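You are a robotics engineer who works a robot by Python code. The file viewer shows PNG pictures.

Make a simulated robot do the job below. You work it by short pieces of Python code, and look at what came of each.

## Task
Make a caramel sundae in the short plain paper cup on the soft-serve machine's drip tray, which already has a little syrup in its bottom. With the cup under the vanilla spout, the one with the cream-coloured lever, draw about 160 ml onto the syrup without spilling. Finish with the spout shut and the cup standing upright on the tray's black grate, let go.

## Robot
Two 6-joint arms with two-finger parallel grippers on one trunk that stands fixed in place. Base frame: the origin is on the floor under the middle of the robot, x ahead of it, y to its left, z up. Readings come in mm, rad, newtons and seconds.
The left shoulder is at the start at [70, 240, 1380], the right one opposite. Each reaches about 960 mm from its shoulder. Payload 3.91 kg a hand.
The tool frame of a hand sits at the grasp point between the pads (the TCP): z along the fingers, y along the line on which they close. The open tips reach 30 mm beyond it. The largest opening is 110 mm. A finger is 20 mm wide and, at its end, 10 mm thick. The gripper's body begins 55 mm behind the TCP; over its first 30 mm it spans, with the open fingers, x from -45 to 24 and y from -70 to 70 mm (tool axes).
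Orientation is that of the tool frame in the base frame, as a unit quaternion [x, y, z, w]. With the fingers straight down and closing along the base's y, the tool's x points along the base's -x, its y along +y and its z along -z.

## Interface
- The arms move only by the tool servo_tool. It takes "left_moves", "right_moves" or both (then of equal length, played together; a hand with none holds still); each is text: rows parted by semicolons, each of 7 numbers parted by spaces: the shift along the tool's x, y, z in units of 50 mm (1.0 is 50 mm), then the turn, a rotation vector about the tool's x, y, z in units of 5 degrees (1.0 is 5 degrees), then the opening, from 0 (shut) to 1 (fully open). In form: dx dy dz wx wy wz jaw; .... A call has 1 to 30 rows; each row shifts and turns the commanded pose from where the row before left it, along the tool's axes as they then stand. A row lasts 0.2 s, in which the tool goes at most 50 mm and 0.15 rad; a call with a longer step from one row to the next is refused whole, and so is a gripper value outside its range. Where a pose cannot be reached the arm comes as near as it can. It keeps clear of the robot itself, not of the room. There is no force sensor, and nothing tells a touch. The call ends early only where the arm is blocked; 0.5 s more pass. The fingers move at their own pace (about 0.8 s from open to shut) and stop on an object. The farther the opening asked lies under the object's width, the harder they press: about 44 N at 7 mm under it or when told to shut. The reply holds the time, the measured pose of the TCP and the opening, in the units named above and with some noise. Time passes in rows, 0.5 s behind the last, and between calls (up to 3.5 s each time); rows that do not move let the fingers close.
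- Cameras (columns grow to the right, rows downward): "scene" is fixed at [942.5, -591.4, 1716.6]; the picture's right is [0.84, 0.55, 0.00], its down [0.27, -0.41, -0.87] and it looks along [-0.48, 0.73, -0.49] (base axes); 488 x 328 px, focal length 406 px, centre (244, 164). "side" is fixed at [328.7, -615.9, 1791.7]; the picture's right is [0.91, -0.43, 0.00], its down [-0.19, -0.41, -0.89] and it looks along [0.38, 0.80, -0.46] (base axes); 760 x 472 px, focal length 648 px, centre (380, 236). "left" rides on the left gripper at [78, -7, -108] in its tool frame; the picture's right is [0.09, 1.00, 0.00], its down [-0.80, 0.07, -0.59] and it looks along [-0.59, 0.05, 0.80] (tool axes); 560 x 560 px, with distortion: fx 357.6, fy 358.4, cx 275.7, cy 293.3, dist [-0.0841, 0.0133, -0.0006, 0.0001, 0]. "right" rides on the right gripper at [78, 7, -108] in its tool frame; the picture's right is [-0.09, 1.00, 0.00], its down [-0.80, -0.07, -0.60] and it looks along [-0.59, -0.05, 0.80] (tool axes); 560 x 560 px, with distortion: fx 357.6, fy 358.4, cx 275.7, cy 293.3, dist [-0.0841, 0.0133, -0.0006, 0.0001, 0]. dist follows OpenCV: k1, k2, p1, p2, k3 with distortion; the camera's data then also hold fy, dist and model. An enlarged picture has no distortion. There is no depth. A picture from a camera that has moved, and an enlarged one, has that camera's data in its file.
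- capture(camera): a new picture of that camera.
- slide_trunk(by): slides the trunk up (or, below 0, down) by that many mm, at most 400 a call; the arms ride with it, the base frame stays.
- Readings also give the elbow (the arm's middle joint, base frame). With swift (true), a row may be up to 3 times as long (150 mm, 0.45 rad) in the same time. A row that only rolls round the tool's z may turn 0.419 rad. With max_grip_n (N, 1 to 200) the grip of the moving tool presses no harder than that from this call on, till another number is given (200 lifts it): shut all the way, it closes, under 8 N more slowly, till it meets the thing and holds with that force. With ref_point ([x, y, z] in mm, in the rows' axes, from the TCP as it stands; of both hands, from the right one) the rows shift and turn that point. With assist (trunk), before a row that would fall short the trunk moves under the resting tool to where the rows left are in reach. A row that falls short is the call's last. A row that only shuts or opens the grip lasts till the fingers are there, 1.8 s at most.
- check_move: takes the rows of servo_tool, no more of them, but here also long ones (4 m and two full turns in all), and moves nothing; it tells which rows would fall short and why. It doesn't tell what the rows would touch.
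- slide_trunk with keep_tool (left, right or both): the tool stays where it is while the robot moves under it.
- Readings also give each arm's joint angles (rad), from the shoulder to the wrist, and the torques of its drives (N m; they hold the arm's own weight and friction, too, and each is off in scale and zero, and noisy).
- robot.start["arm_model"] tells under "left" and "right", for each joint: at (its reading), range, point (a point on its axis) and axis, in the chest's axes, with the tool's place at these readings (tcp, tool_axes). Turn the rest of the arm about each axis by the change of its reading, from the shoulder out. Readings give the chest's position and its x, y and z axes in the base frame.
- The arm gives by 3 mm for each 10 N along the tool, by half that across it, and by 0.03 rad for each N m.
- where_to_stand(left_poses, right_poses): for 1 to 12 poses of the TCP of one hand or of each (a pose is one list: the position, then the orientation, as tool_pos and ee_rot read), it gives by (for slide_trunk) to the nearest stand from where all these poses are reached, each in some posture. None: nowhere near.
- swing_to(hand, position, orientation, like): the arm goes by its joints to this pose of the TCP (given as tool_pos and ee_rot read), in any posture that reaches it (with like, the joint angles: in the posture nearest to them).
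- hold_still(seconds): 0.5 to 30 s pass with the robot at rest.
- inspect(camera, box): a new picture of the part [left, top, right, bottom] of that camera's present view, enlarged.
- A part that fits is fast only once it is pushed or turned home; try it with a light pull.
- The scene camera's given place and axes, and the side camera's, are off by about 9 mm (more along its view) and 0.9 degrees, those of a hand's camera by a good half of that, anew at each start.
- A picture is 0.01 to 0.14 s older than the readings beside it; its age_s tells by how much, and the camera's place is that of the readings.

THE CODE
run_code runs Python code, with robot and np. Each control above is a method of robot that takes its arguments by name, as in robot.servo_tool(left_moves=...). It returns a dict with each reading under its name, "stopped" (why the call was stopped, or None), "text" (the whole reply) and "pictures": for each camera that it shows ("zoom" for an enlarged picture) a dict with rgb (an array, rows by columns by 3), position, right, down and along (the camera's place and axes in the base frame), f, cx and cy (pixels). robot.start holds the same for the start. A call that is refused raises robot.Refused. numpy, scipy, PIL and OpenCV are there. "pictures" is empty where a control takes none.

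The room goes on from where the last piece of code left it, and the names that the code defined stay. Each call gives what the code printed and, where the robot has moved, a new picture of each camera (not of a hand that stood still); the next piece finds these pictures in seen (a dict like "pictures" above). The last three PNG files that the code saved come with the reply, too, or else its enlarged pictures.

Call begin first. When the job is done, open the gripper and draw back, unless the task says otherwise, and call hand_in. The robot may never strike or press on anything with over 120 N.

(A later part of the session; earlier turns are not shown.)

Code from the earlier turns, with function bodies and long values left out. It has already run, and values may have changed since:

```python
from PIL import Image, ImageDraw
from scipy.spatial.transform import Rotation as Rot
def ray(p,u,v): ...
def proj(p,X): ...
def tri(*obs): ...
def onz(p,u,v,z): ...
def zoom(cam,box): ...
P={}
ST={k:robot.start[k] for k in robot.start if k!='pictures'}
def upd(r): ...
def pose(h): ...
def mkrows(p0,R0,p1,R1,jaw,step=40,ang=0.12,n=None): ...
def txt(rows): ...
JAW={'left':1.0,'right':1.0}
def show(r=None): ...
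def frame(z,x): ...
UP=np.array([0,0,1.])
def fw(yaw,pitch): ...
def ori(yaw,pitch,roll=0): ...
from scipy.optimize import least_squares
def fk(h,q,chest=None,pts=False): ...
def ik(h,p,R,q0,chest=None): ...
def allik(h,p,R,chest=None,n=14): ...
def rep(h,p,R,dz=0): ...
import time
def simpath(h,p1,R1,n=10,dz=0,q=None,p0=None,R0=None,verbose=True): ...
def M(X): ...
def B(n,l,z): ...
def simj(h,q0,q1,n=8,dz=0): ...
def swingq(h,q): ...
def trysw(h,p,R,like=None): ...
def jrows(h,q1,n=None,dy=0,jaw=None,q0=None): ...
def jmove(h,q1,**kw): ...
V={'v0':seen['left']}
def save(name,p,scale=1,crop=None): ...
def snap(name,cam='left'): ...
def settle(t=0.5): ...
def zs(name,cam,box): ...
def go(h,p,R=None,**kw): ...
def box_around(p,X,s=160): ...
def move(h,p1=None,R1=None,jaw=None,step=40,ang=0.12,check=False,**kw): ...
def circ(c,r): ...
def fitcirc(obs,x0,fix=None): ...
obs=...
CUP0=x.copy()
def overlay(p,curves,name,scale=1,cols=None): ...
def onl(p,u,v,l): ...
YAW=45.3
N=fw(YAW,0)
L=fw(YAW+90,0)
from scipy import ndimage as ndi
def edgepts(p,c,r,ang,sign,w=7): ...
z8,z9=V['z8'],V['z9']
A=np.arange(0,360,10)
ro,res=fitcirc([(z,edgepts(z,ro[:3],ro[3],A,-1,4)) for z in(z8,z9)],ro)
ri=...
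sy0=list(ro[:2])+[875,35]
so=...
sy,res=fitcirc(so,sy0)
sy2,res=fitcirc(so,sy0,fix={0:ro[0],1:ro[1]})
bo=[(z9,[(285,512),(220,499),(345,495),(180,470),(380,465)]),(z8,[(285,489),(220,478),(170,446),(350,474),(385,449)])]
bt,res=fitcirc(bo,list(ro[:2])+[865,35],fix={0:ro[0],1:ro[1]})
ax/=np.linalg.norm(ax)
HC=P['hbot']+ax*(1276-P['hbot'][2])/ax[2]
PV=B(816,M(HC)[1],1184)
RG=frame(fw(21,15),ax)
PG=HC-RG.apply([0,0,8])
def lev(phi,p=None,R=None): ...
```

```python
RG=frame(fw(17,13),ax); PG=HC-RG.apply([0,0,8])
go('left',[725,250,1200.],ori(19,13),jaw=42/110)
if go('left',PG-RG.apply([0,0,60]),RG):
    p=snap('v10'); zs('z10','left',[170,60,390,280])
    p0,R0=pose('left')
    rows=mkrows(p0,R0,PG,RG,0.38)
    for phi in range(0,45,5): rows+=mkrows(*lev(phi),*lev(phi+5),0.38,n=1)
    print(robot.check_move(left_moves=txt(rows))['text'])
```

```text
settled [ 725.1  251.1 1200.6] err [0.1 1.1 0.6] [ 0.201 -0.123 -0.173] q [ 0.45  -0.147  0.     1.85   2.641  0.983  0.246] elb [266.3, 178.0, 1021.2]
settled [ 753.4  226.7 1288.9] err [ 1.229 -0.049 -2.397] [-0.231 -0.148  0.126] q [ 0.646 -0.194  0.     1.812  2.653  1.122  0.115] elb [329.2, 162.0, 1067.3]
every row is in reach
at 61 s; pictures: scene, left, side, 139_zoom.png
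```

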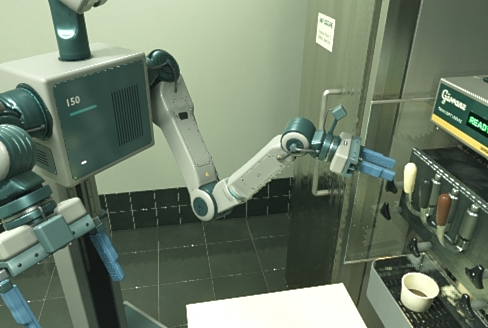

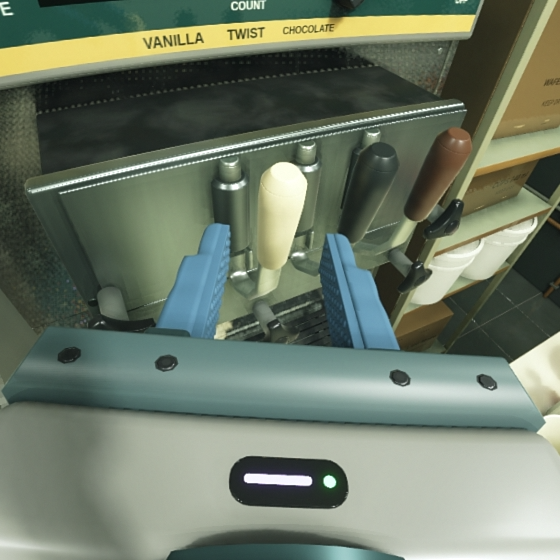

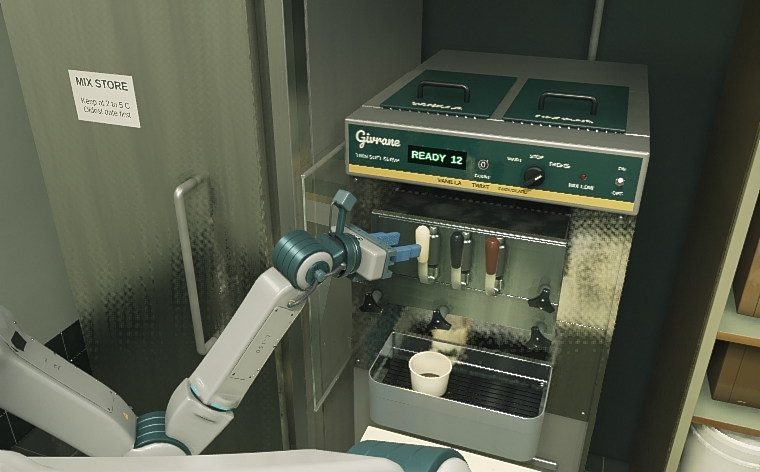

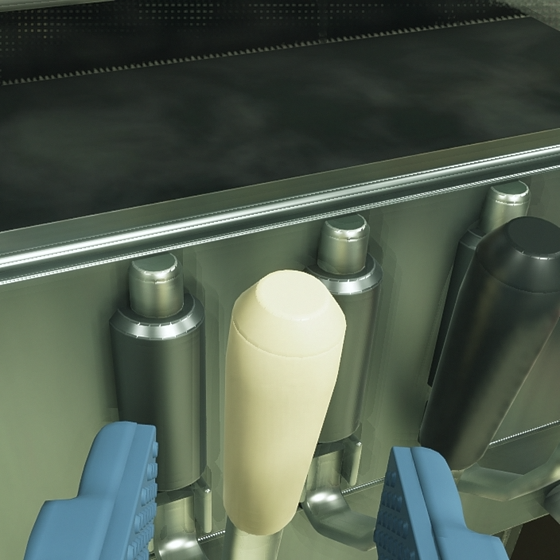

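```python
OBS=dict(van=[('z3a',212,440),('z4a',161,343),('z5a',134,384)],twist=[('z3a',231,269),('z4a',171,177),('z5a',160,211)],choc=[('z3a',249,95),('z5a',184,48)],
 knob=[('z3a',94,262),('z4a',30,266),('z5a',12,110),('v2',405,132),('v1',371,264),('v8',408,122)],
 knobLL=[('v2',191,113),('v1',221,272),('v8',148,118),('v6',18,172)],
 cLT=[('z6b',338,208),('z7a',190,206),('z10',160,494)],cRT=[('z6b',346,303),('z7a',325,197),('z10',207,487)],cLB=[('z6b',190,203),('z7a',181,318)],cRB=[('z6b',210,298),('z7a',312,306)],
 htop=[('z6a',486,367),('z7b',306,161),('v0',451,221),('z10',291,294)],hbot=[('z6a',277,342),('z7b',226,503),('v1',409,85)],
 pist=[('z6a',372,186),('z7b',127,285),('v1',364,21),('z10',154,263)],knobUL=[('v6',167,187),('v1',232,165)],
 trayBL=[('v2',169,246),('v8',162,204),('v9',99,55),('v1',192,313)],trayBR=[('v2',415,226),('v8',433,178)],
 count=[('v0',376,159),('z6a',522,101),('v7',314,44)])
A=np.arange(0,360,15)
RIM=[]
for k,pts in [('z8',None),('z9',None)]:
    x,_=fitcirc([(V[k],edgepts(V[k],ro[:3],ro[3],A,-1,6))],ro,fix={3:43.5});RIM.append((k,edgepts(V[k],x[:3],x[3],A,-1,3)))
def corr(p,d):
    Rc=np.stack([p['right'],p['down'],p['along']],1);q=dict(p)
    R2=Rc@Rot.from_rotvec(np.array(d[3:])/1000).as_matrix()
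    q['position']=np.array(p['position'])+Rc@np.array(d[:3]);q['right'],q['down'],q['along']=R2.T;return q
names=list(OBS);X0=np.array([tri(*[(V[a],u,v) for a,u,v in OBS[k]])[0] for k in names])
def rayres(p,u,v,X):
    o,d=ray(p,u,v);w=X-o;w=w-d*(w@d);return [w@p['right'],w@p['down']]
def rimres(p,pts,c,r,rb=0):
    out=[]
    for u,v in pts:
        o,d=ray(p,u,v);Y=o+d*(c[2]-o[2])/d[2];e=(Y-c);rr=np.linalg.norm(e);e/=rr
        t=np.cross(UP,e);nn=np.cross(t,d);nn/=np.linalg.norm(nn);out.append((rr-r)*abs(nn@e)-rb)
    return out
pp,RR=V['v10']['pose'];op=ST['left_opening']
FING=[('z10',155,426,pp+RR.apply([10,-op/2,30])),('z10',393,447,pp+RR.apply([10,op/2,30]))]
RIM2=[('z3b',obs[0][1]),('z4b',obs[1][1]),('z5b',obs[2][1])]
def f(x,wf=0.5):
    d=x[:6];X=x[10:].reshape(-1,3);C={k:corr(V[k],d) for k in V};res=[]
    for k,Xk in zip(names,X):
        for a,u,v in OBS[k]: res+=[r*(1 if a[0]=='z' else .6) for r in rayres(C[a],u,v,Xk)]
    for a,pts in RIM: res+=[.6*r for r in rimres(C[a],pts,x[6:9],x[9],1.5)]
    for a,pts in RIM2: res+=[.7*r for r in rimres(C[a],pts,x[6:9],x[9],0)]
    for a,u,v,Xk in FING: res+=[wf*r for r in rayres(C[a],u,v,Xk)]
    return np.r_[res,d[:3]/4*.5,d[3:]/7*.5]
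s=least_squares(f,np.r_[np.zeros(6),ro[:3],42,X0.ravel()],loss='soft_l1',f_scale=0.7)
DH=s.x[:6];print('d',DH,'rim',s.x[6:10],M(s.x[6:9]),'rms',np.std(s.fun),np.std(f(np.r_[np.zeros(6),ro[:3],42,X0.ravel()])))
Q=dict(zip(names,s.x[10:].reshape(-1,3)));RIMC=s.x[6:10].copy()
for k in names: print(k,Q[k],M(Q[k]))
print(s.fun[-10:-6])
```

```text
d [ 0.18  -0.023 -6.709 -3.831  0.659 -7.446] rim [888.926 324.184 929.498  43.173] [ 855.695 -403.819  929.498] rms 0.4869017770336026 0.8155240001786364
van [ 892.43   323.044 1074.603] [ 857.351 -407.111 1074.603]
twist [ 935.086  280.501 1074.698] [ 857.114 -467.356 1074.698]
choc [ 978.106  238.569 1074.99 ] [ 857.569 -527.429 1074.99 ]
knob [ 851.059  243.484 1094.095] [ 771.699 -433.666 1094.095]
knobLL [ 754.823  339.585 1102.956] [ 772.316 -297.665 1102.956]
cLT [ 856.899  295.466 1191.592] [ 812.756 -401.254 1191.592]
cRT [ 866.112  280.695 1192.241] [ 808.736 -418.192 1192.241]
cLB [ 850.216  295.872 1172.843] [ 808.343 -396.218 1172.843]
cRB [ 866.518  280.324 1172.681] [ 808.758 -418.742 1172.681]
htop [ 810.604  242.523 1304.336] [ 742.56  -405.587 1304.336]
hbot [ 818.443  247.951 1238.246] [ 751.932 -407.341 1238.246]
pist [ 862.442  293.991 1271.982] [ 815.606 -406.231 1271.982]
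knobUL [ 755.277  334.335 1183.942] [ 768.903 -301.681 1183.942]
trayBL [864.536 454.605 935.046] [ 931.243 -294.745  935.046]
trayBR [1110.96  213.14  931.85] [ 932.943 -639.748  931.85 ]
count [ 978.86   324.595 1360.925] [ 919.246 -467.455 1360.925]
[ 0.73  -0.098 -0.184 -0.176]
at 61 s; pictures: none, as the robot has not moved
```

```python
def C(k): return corr(V[k],DH)
c8,c9=C('z8'),C('z9');cx,cy=RIMC[:2]
ri,res=fitcirc([(c9,[(280,94),(102,265),(477,275),(300,431)]),(c8,[(275,101),(119,215),(470,240),(310,346)])],list(RIMC[:3])+[41]);print('rim inner',ri,res)
sy,res=fitcirc([(c9,so[0][1]),(c8,so[1][1])],[cx,cy,880,35],fix={0:cx,1:cy});print('syrup',sy,res)
bt,res=fitcirc([(c9,bo[0][1]),(c8,bo[1][1])],[cx,cy,868,35],fix={0:cx,1:cy});print('bottom',bt,res)
ax=Q['htop']-Q['hbot'];ax/=np.linalg.norm(ax)
HC=Q['hbot']+ax*(1278-Q['hbot'][2])/ax[2]
PV=B(815.5,-407,1183)
RG=frame(fw(17,13),ax); PG=HC-RG.apply([0,0,6]);print(HC,PG)
go('left',PG,RG,step=15)
p=snap('v11');save('v11',p)
print(ST['left_joint torques'])
```

```text
rim inner [888.356 323.986 930.282  41.497] [-0.248  0.011 -0.072 -0.194 -0.036  0.266  0.357 -0.142]
syrup [888.926 324.184 878.62   36.503] [-0.093  0.175  0.118  0.097 -0.054 -0.509 -0.103  0.01   0.182  0.089 -0.18   0.057  0.231]
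bottom [888.926 324.184 869.18   36.481] [ 0.091 -0.08   0.156 -0.383  0.147  0.052  0.122 -0.184 -0.021  0.111]
[ 813.727  244.686 1278.   ] [ 808.137  242.977 1279.35 ]
settled [ 807.9  241.6 1280.7] err [-0.237 -1.377  1.35 ] [-0.107 -0.11   0.096] q [ 0.73  -0.127  0.     1.62   2.679  1.035  0.195] elb [355.2, 189.3, 1089.6]
[23.67, -2.9, -0.11, 6.02, -0.17, -1.02, -0.03]
at 63 s; pictures: scene, left, side, v11.png
```

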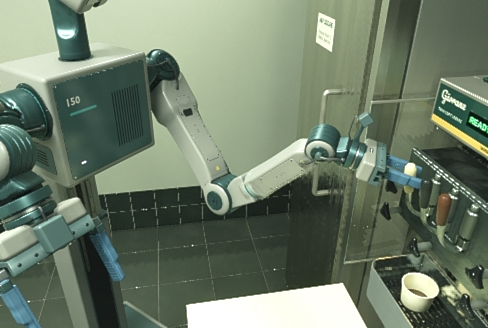

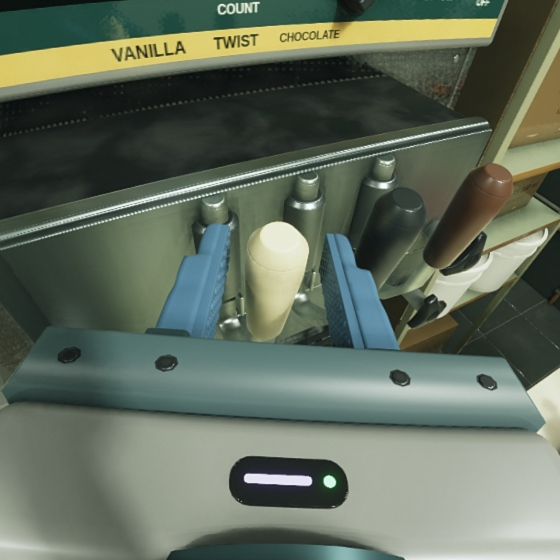

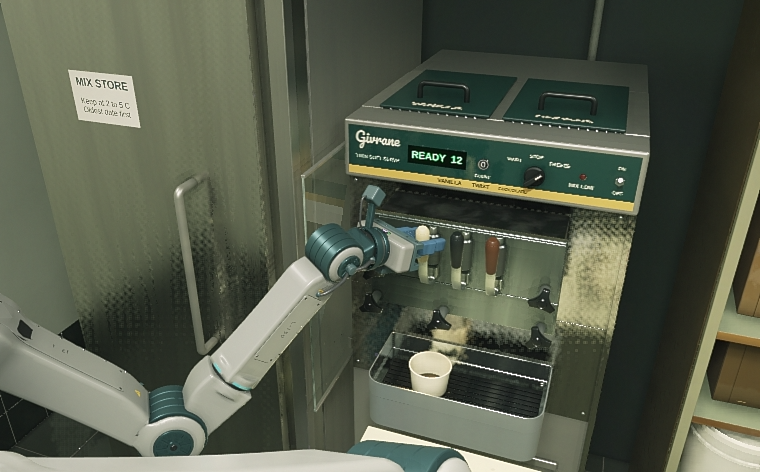

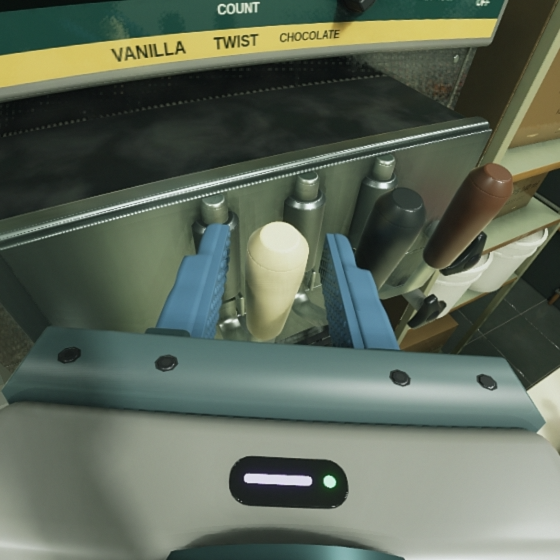

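```python
r=upd(robot.servo_tool(left_moves='0 0 0 0 0 0 0',max_grip_n=25));JAW['left']=0
settle();print(ST['left_opening'],pose('left')[0],ST['left_joint torques'])
PG,RG=pose('left')
SB=[385,295,480,400]
def arc(a,b,n):
    rows=[]
    for i in range(n): rows+=mkrows(*lev(a+(b-a)*i/n),*lev(a+(b-a)*(i+1)/n),0,n=1)
    return rows
HOLD=[[0,0,0,0,0,0,0]]
def status(tag,phi):
    p,R=pose('left');pt,Rt=lev(phi)
    print(tag,'t',ST['time'],'perr(n,l,z)',M(p-pt),'aerr',np.degrees((R*Rt.inv()).as_rotvec()),'open',ST['left_opening'],'tq',ST['left_joint torques'])
def run(rows):
    r=upd(robot.servo_tool(left_moves=txt(rows)))
    if r['stopped'] or 'short' in r['text']: print(r['text'])
    return r
def strip(name,pics,scale=1):
    h=max(np.array(p['rgb']).shape[0] for p in pics)
    a=np.concatenate([np.pad(np.array(p['rgb']),((0,h-p['rgb'].shape[0]),(0,0),(0,0))) for p in pics],1);save(name,a,scale)
def cropz(p,a,b): return dict(rgb=p['rgb'][:,a:b])
b0=zoom('side',SB);l0=robot.capture(camera='left')['pictures']['left']
t0=time.time()
r=run(arc(0,6,2));status('pull',6);print(r['pictures'].keys(),time.time()-t0)
l1=r['pictures'].get('left')
b1=zoom('side',SB);print(time.time()-t0)
r=run(arc(6,0,2));status('back',0)
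settle();status('rest',0)
b2=zoom('side',SB)
strip('s',[cropz(b,150,610) for b in(b0,b1,b2)]);strip('l',[l0,l1])
```

```text
23.5 [ 806.9  241.2 1281.7] [25.16, -3.8, 0.34, 7.24, -0.06, -1.55, -0.04]
pull t 65.8 perr(n,l,z) [ 1.204  0.682 -0.564] aerr [-0.291  0.206 -0.079] open 23.5 tq [21.72, -4.72, 0.49, 6.65, 0.34, -1.06, -0.04]
dict_keys([]) 2.484837055206299
4.195852041244507
back t 66.7 perr(n,l,z) [ 0.494 -0.215 -1.2  ] aerr [-0.065 -0.17  -0.072] open 23.5 tq [25.37, -3.36, -0.04, 5.84, 0.37, -1.38, -0.12]
rest t 67.2 perr(n,l,z) [ 0.494 -0.215 -1.2  ] aerr [-0.089 -0.011 -0.07 ] open 23.5 tq [25.63, -4.4, 0.44, 6.91, 0.25, -1.48, -0.09]
Traceback (most recent call last):
  File "code41", line 30, in <module>
    strip('s',[cropz(b,150,610) for b in(b0,b1,b2)]);strip('l',[l0,l1])
                                                     ~~~~~^^^^^^^^^^^^^
  File "code41", line 19, in strip
    h=max(np.array(p['rgb']).shape[0] for p in pics)
  File "code41", line 19, in <genexpr>
    h=max(np.array(p['rgb']).shape[0] for p in pics)
                   ~^^^^^^^
TypeError: 'NoneType' object is not subscriptable
at 67 s; pictures: scene, left, side, s.png
```

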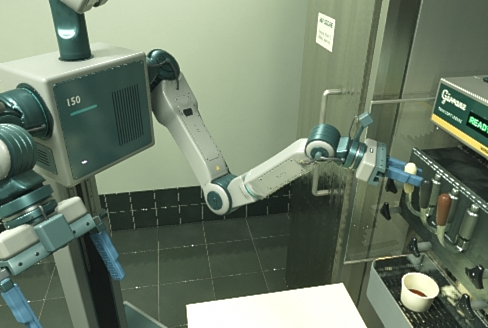

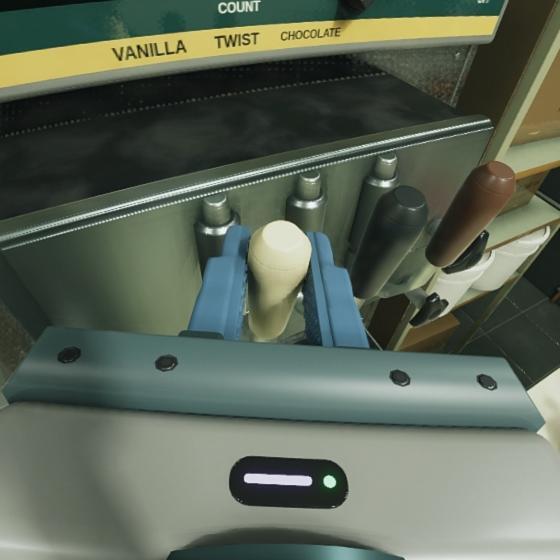

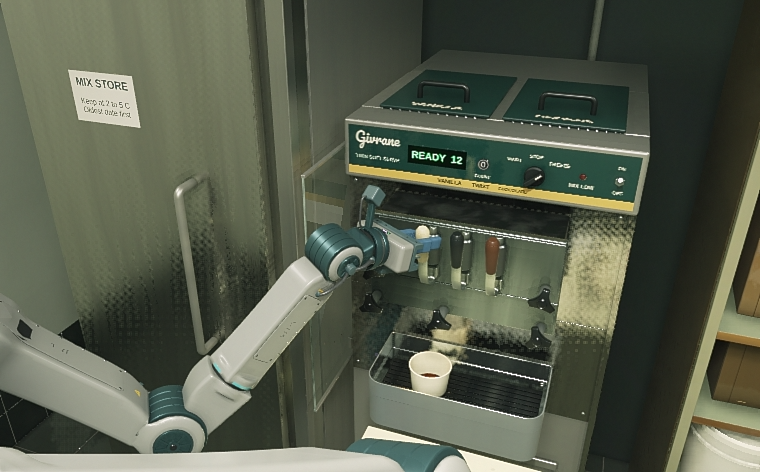

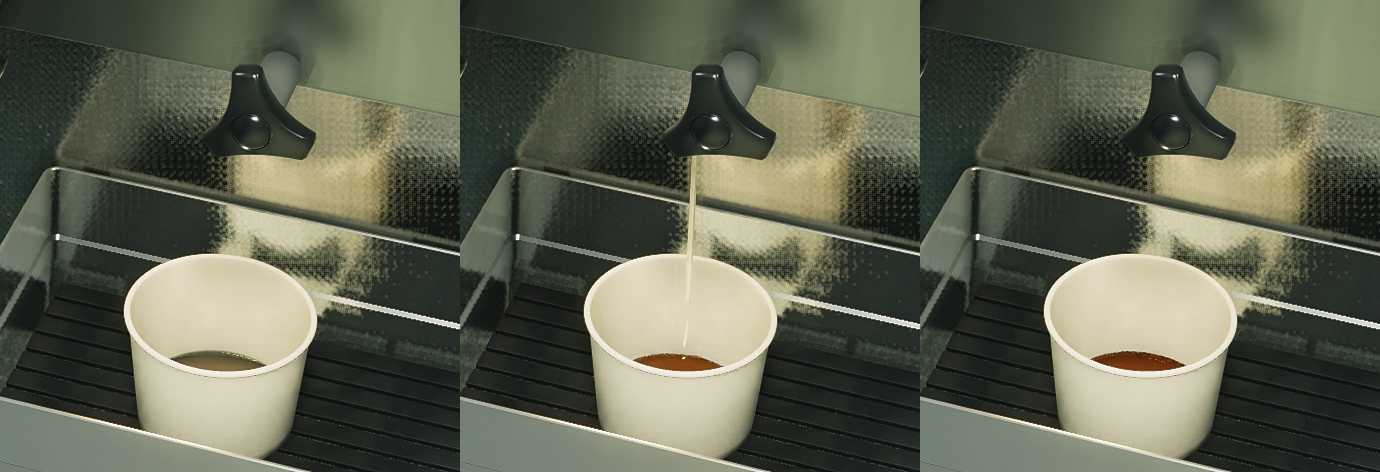

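```python
CB=[395,335,470,400]
def pulse(phi,hold,n=3,pics=True):
    out=[]
    try:
        run(arc(0,phi,n)+HOLD*hold);status('pull',phi)
        if pics:
            out.append(zoom('side',SB));out.append(robot.capture(camera='left')['pictures']['left'])
    finally:
        run(arc(phi,0,n));status('back',0)
    settle(1.0)
    return out
o=pulse(12,3)
b3=zoom('side',SB);s3=zoom('scene',[385,255,465,315])
strip('s',[cropz(b,150,610) for b in(b2,o[0],b3)]);save('l',o[1]);save('sc',s3,2)
```

```text
pull t 68.5 perr(n,l,z) [-0.312  0.312  1.759] aerr [ 0.072  0.044 -0.086] open 23.5 tq [18.44, -4.59, 0.81, 5.44, 0.3, -0.36, -0.01]
back t 69.8 perr(n,l,z) [ 0.073  0.495 -0.8  ] aerr [-0.369  0.026 -0.292] open 23.5 tq [23.21, -3.29, 0.56, 6.23, -0.01, -0.7, -0.26]
at 71 s; pictures: scene, side, s.png, l.png, sc.png
```

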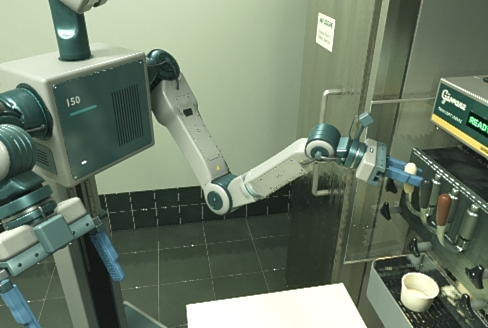

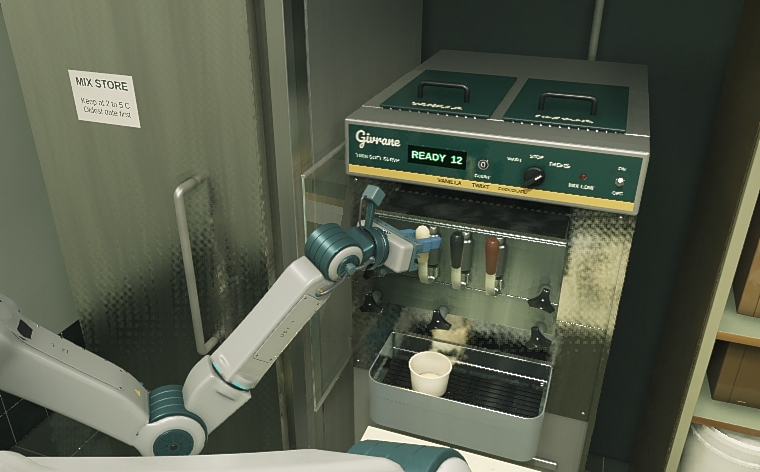

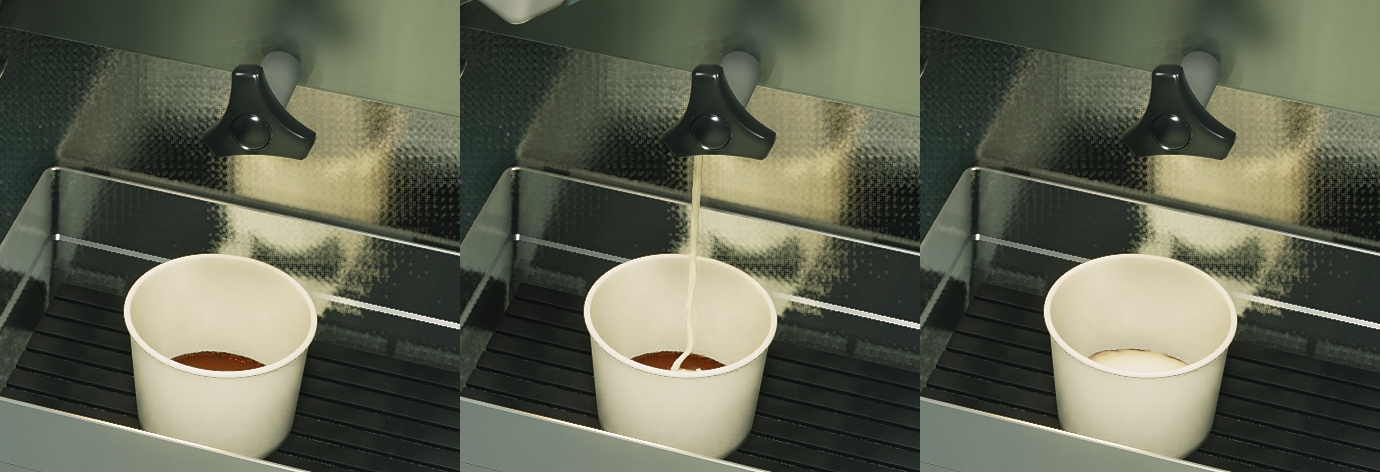

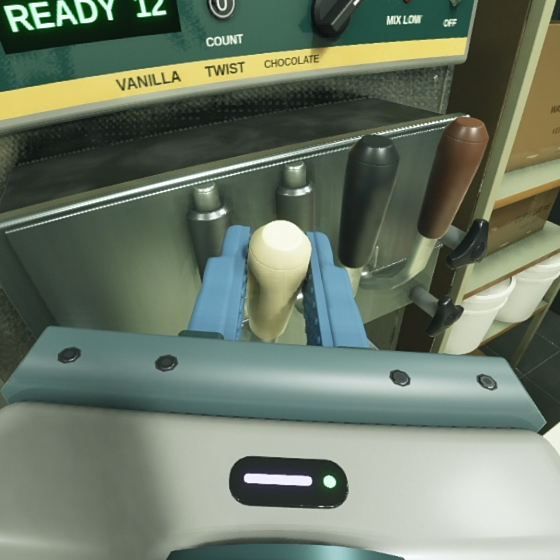

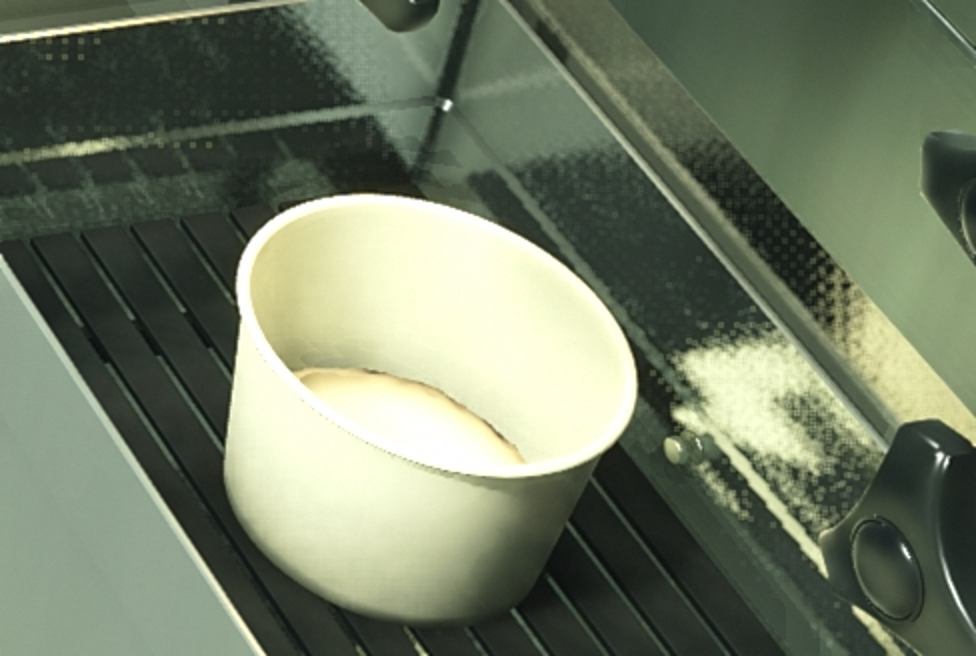

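```python
Z0=878.6;R0_=36.5;SL=(41.5-36.5)/(930.3-878.6)
def vol(z): h=z-Z0;r=R0_+SL*h;return np.pi/3*h*(r*r+r*R0_+R0_**2)/1000
def zof(v): return np.interp(v,[vol(z) for z in np.arange(870,935,.1)],np.arange(870,935,.1))
def draw(phi,secs,every=2.0,n=3):
    out=[]
    try:
        run(arc(0,phi,n));status('pull',phi);t=0
        while t<secs-1e-6:
            dt=min(every,secs-t);settle(dt);t+=dt
            out.append(zoom('side',SB))
        status('held',phi)
    finally:
        run(arc(phi,0,n));status('back',0)
    settle(1.5)
    return out
c1=zoom('side',CB)
o=draw(12,6)
c2=zoom('side',CB);s4=zoom('scene',[385,255,465,315])
strip('s',[cropz(b,200,520) for b in o+[zoom('side',SB)]]);strip('c',[cropz(c1,150,610),cropz(c2,150,610)],1.5);save('sc',s4,2)
```

```text
pull t 72.0 perr(n,l,z) [ 0.179 -0.468 -0.941] aerr [-0.007  0.097  0.174] open 23.5 tq [19.83, -5.3, 0.4, 5.55, 0.18, -0.75, 0.11]
held t 78.1 perr(n,l,z) [-0.103 -0.325 -1.141] aerr [-0.083  0.008  0.079] open 23.5 tq [19.9, -5.61, 0.67, 5.62, -0.09, -0.74, 0.15]
back t 79.2 perr(n,l,z) [-0.78  -0.349 -3.1  ] aerr [-0.124 -0.272  0.005] open 23.5 tq [23.36, -3.67, 0.89, 6.1, 0.37, -0.97, 0.03]
at 81 s; pictures: scene, side, s.png, c.png, sc.png
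```

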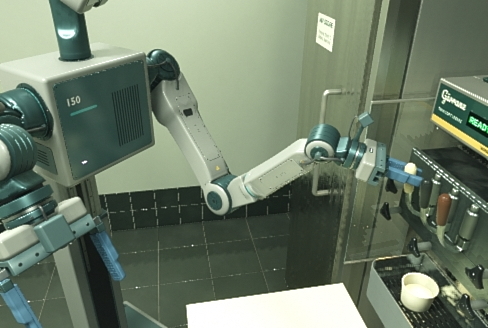

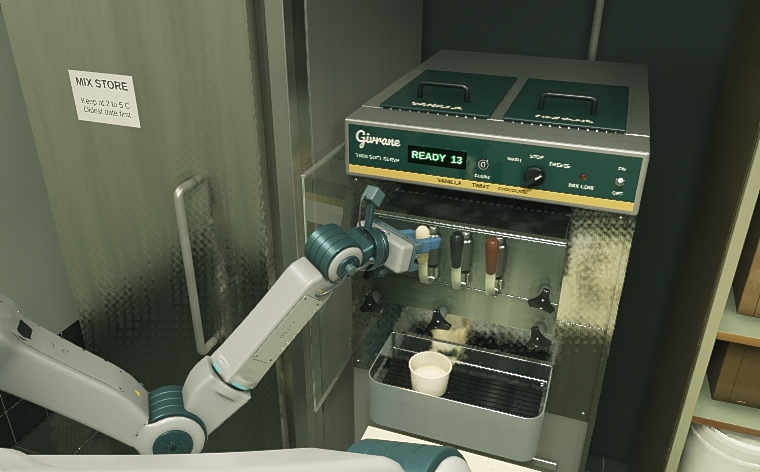

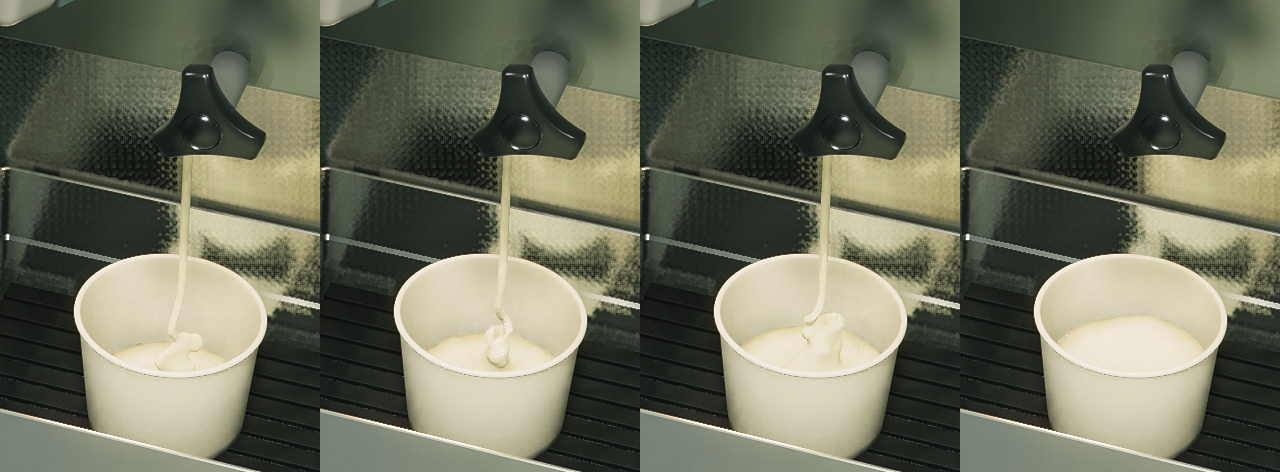

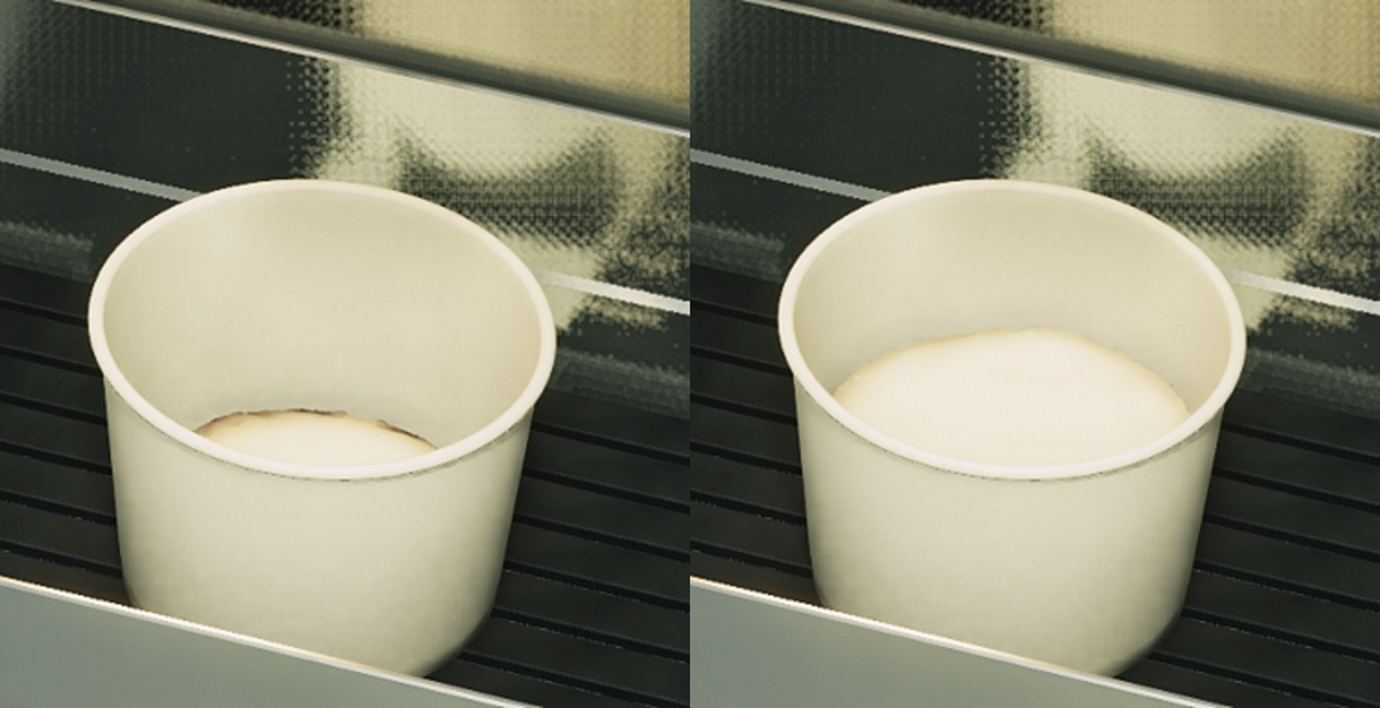

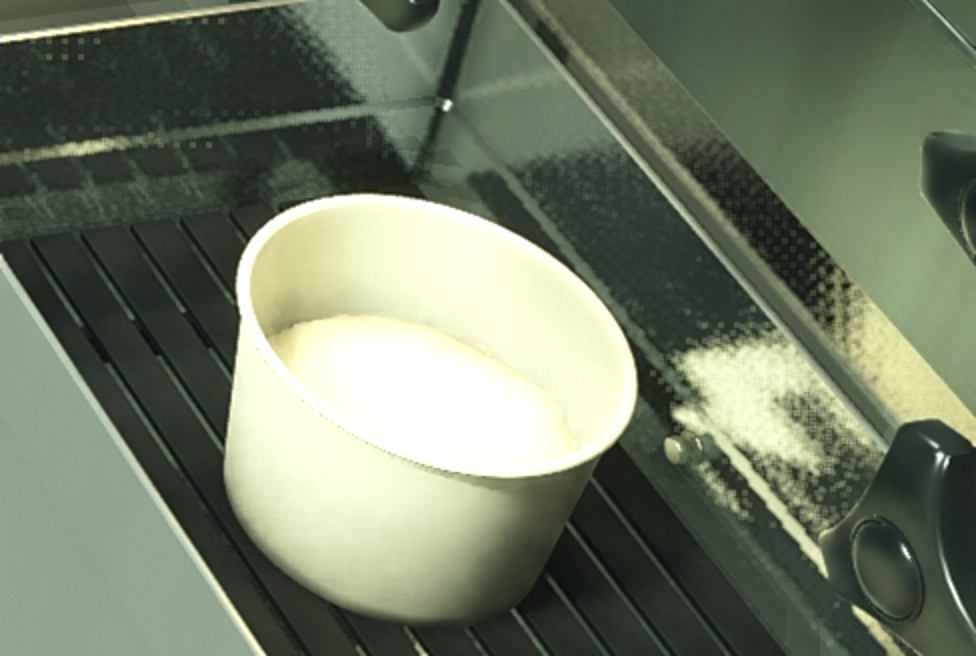

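```python
status('rest',0)
def fitrim(p,guess_uv,z=929.5):
    c=onz(p,*guess_uv,z);x=np.r_[c,44.7]
    A=np.r_[np.arange(-60,200,10)]
    for w in (10,4):
        pts=edgepts(p,x[:3],x[3],A,-1,w)
        s=least_squares(lambda y:rimres(p,pts,np.array([y[0],y[1],z]),y[2],1.5),[x[0],x[1],43.2],loss='soft_l1',f_scale=.3);x=np.array([s.x[0],s.x[1],z,s.x[2]+1.8])
    return np.array([s.x[0],s.x[1],z,s.x[2]]),np.median(np.abs(s.fun))
def levels(p,rim,name,vols=(0,40,80,120,160,200),scale=2,crop=None):
    k=rim[3]/43.17
    cs=[circ(rim[:3],rim[3])]
    o=p['position'];a0=np.arctan2(rim[1]-o[1],rim[0]-o[0]);th=a0+np.radians(np.linspace(-85,85,60))
    for v in vols:
        z=zof(v);r=(R0_+SL*(z-Z0))*k;c=np.array([rim[0],rim[1],rim[2]+(z-929.5)*k])
        cs.append(c+r*np.stack([np.cos(th),np.sin(th),0*th],1))
    overlay(p,cs,name,scale)
    if crop: Image.open(name+'.png').crop([c*scale for c in crop]).save(name+'.png')
c3=zoom('side',CB)
rs,e=fitrim(c3,(365,220));print(rs,e)
rb,e=fitrim(b0,(370,315));print(rb,e)
levels(b0,rb,'o0',scale=4,crop=(260,240,480,400))
levels(c3,rs,'o1',scale=3,crop=(190,100,540,340))
rsc,e=fitrim(s4,(218,168));print(rsc,e)
levels(s4,rsc,'o2',scale=4,crop=(100,80,340,260))
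```

```text
rest t 80.7 perr(n,l,z) [-0.497 -0.351 -2.9  ] aerr [-0.256 -0.122 -0.223] open 23.5 tq [23.85, -4.38, 0.51, 6.47, 0.23, -1.08, -0.05]
[885.563 321.248 929.5    43.323] 0.09113354415593566
[885.521 321.503 929.5    43.394] 0.11895574523020447
[904.818 289.678 929.5    42.515] 0.11190536183553257
at 81 s; pictures: o0.png, o1.png, o2.png
```

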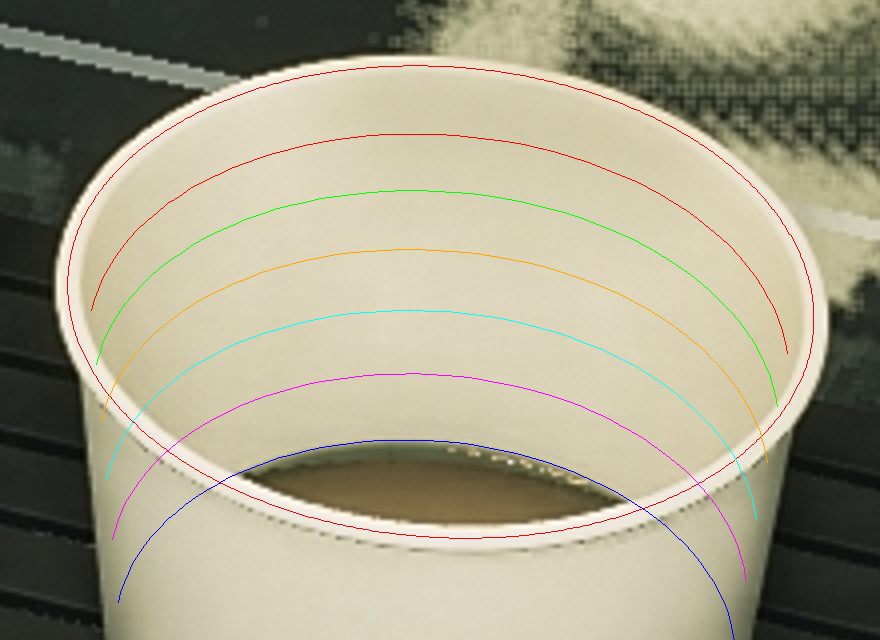

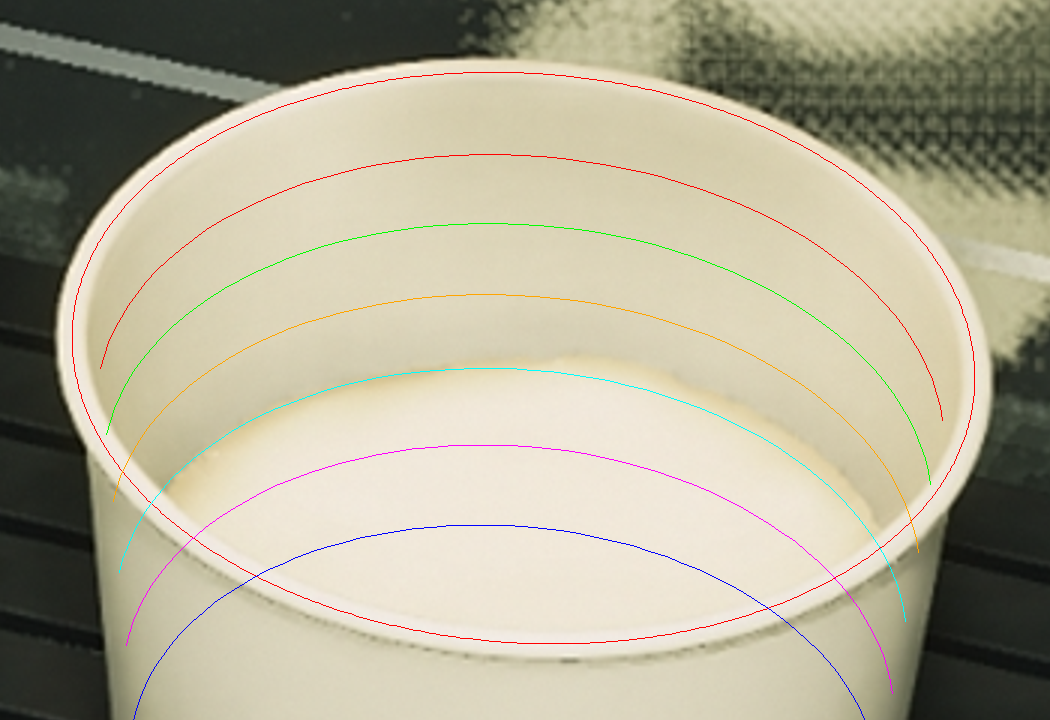

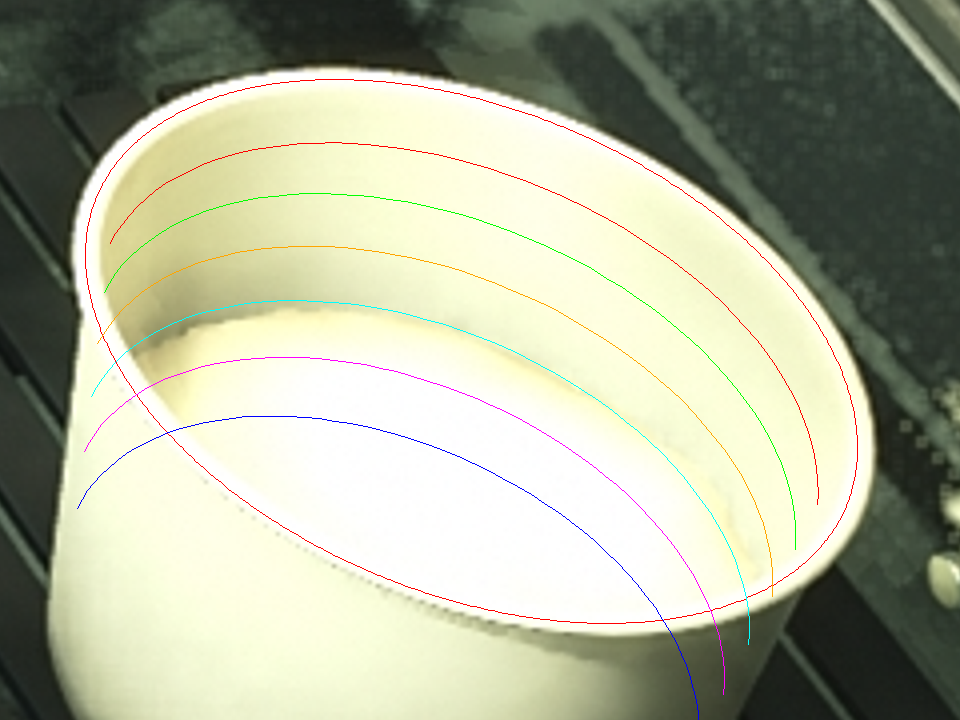

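```python
move('left',PG,RG);settle();status('seat',0)
move('left',jaw=42/110);settle()
p=snap('v12');
go('left',PG-RG.apply([0,0,60]),RG,step=20)
zs('z12','left',[170,60,390,280])
go('left',[725,250,1200.],ori(19,13),jaw=1.0)
go('left',[725,255,1070.],ori(27,15))
p=snap('v13');zs('z13','left',box_around(p,RIMC[:3]-[0,0,25],130))
go('left',[800,265,990.],ori(33,42))
p=snap('v14');zs('z14','left',box_around(p,RIMC[:3]-[0,0,20],190))
```

```text
seat t 81.8 perr(n,l,z) [-0.355 -0.352 -2.7  ] aerr [-0.147  0.397 -0.055] open 23.5 tq [29.26, -2.62, 0.19, 8.67, -0.62, -2.64, -0.17]
settled [ 750.7  223.9 1293.3] err [-0.381 -0.006 -2.009] [ 0.159  0.024 -0.019] q [ 0.651 -0.206  0.     1.82   2.644  1.136  0.096] elb [327.7, 157.1, 1071.8]
settled [ 722.6  249.8 1200.2] err [-2.4 -0.2  0.2] [-0.201  0.227  0.434] q [ 0.452 -0.154  0.     1.854  2.628  0.993  0.253] elb [264.5, 176.8, 1020.5]
settled [ 726.5  253.9 1071.4] err [ 1.5 -1.1  1.4] [-0.096 -0.153 -0.414] q [ 0.333 -0.168  0.     1.637  2.334  0.791  0.607] elb [220.3, 173.7, 1001.0]
settled [799.4 268.9 982.1] err [-0.6  3.9 -7.9] [ 0.042 -0.094 -0.185] q [ 0.613 -0.084  0.     1.173  2.578  1.1    0.675] elb [321.2, 205.2, 1056.3]
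at 92 s; pictures: scene, left, side, 188_zoom.png, 195_zoom.png, 200_zoom.png
```

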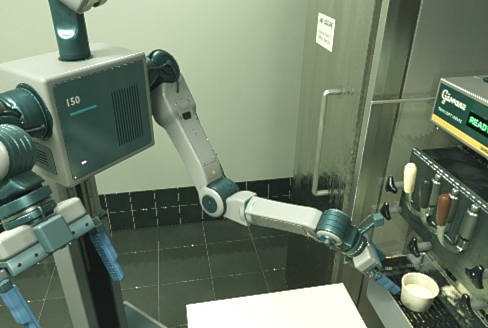

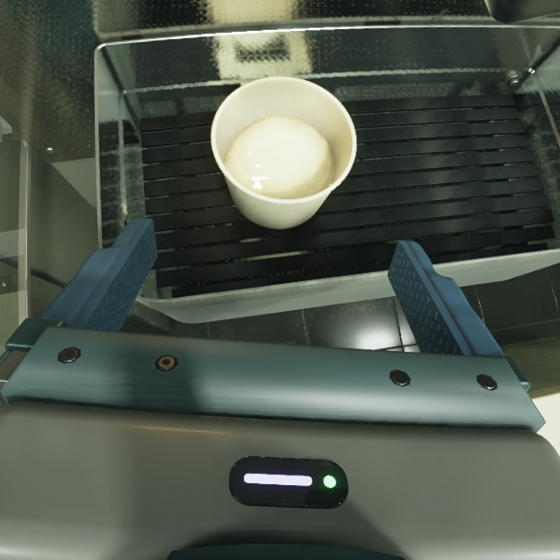

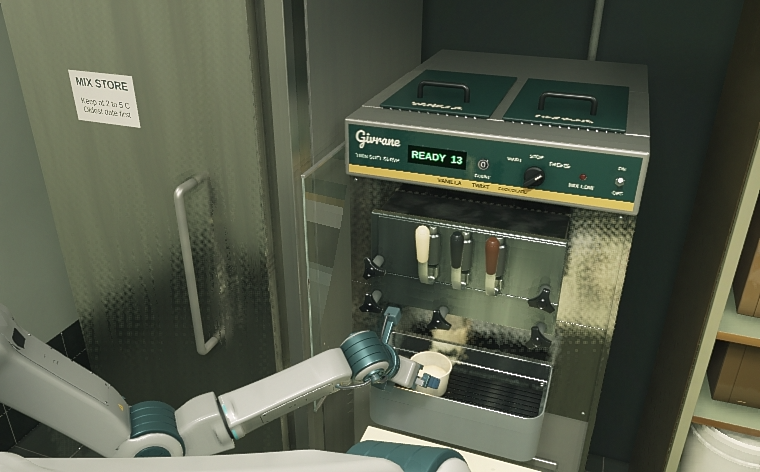

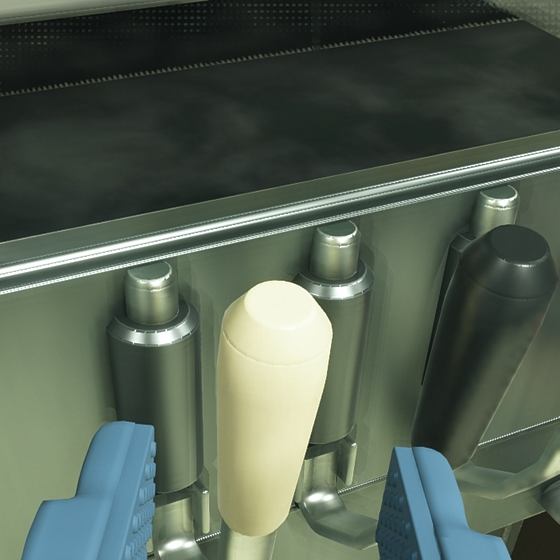

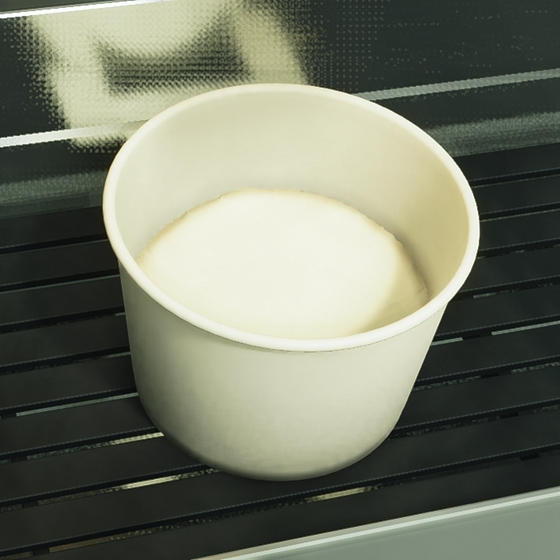

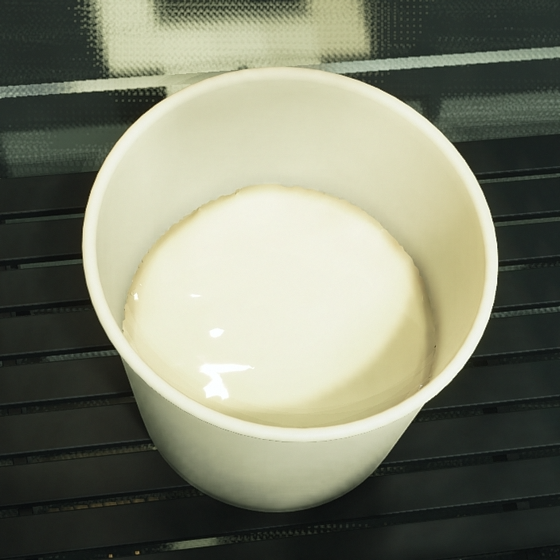

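```python
show();print(ST['left_joint torques'])
def onwall(p,u,v,rim,far=True):
    o,d=ray(p,u,v)
    def g(t):
        X=o+d*t;return np.hypot(*(X[:2]-rim[:2]))-(R0_+SL*(X[2]-(rim[2]-929.5)-Z0))
    t0=((rim[:2]-o[:2])@d[:2])/(d[:2]@d[:2]);ts=t0+np.arange(0,150,.05)*(1 if far else -1);gs=np.array([g(t) for t in ts]);i=np.argmax(gs>0)
    X=o+d*ts[i];e=X-rim[:3];return np.degrees(np.arctan2(e@L,e@N)),X[2]-(rim[2]-929.5)
def fitrim3(p):
    x=RIMC.copy()
    for w in (14,5,3):
        pts=edgepts(p,x[:3],44.8,np.arange(0,360,8),-1,w)
        s=least_squares(lambda y:rimres(p,pts,y,43.17,1.5),x[:3],loss='soft_l1',f_scale=.2);x[:3]=s.x
    return x,np.median(np.abs(s.fun))
for k,pts in [('z14',[(124,318),(135,275),(160,240),(200,207),(260,184),(320,194),(370,217),(405,250),(428,300),(437,345)]),('z13',[(138,257),(165,228),(205,203),(250,188),(300,192),(350,206),(400,242),(425,285)]),
              ('z9',so[0][1]),('z8',so[1][1])]:
    p=C(k);rim,e=fitrim3(p);print(k,rim,e)
    for uv in pts:
        a,z=onwall(p,*uv,rim);print('   ang %.0f z %.1f vol %.0f'%(a,z,vol(z)))
def enh(p,lo=170,hi=255): return np.clip((np.array(p['rgb'],float)-lo)/(hi-lo)*255,0,255).astype(np.uint8)
save('e',np.concatenate([enh(V['z13']),enh(V['z14'])],1),1.3)
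```

```text
left [798.9 268.8 982.6] z [ 0.626  0.403 -0.668] x [0.561 0.362 0.744] open 109.9 q [ 0.613 -0.084  0.     1.175  2.578  1.1    0.675] elb [319.2, 203.6, 1057.6]
right [ 542.1 -392.  1324.7] z [ 0.499  0.001 -0.867] x [-0.867  0.002 -0.499] open 110.1 q [-0.218  2.473  0.     2.103 -1.244  0.501 -2.428] elb [158.8, -493.2, 1686.9]
t 92.3 chest [3.6, -1.0, 1376.3] stopped None
[23.78, -2.18, 0.31, 7.64, -0.56, -0.76, 0.02]
z14 [889.055 323.707 928.788  43.173] 0.11108836770986752
   ang 79 z 897.4 vol 82
   ang 61 z 897.1 vol 81
   ang 43 z 896.5 vol 78
   ang 23 z 897.6 vol 84
   ang -1 z 899.8 vol 94
   ang -24 z 898.6 vol 88
   ang -45 z 898.8 vol 89
   ang -63 z 898.7 vol 89
   ang -84 z 897.4 vol 83
   ang -105 z 900.1 vol 95
z13 [889.432 323.915 929.768  43.173] 0.13635532426796027
   ang 56 z 897.7 vol 84
   ang 36 z 896.7 vol 79
   ang 15 z 897.7 vol 84
   ang -4 z 899.6 vol 93
   ang -25 z 898.9 vol 89
   ang -46 z 899.1 vol 91
   ang -72 z 898.6 vol 88
   ang -95 z 897.7 vol 84
z9 [889.151 324.532 928.715  43.173] 0.09228174752804486
   ang -8 z 878.6 vol 0
   ang 27 z 878.9 vol 1
   ang 52 z 878.8 vol 1
   ang 76 z 878.7 vol 1
   ang -43 z 878.8 vol 1
   ang -73 z 878.2 vol -2
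   ang -101 z 879.2 vol 3
z8 [888.945 324.225 929.636  43.173] 0.11346806840475554
   ang -11 z 878.4 vol -1
   ang 18 z 878.7 vol 0
   ang 39 z 878.5 vol -0
   ang -41 z 878.2 vol -2
   ang -69 z 878.6 vol -0
   ang -85 z 879.0 vol 2
at 92 s; pictures: e.png
```

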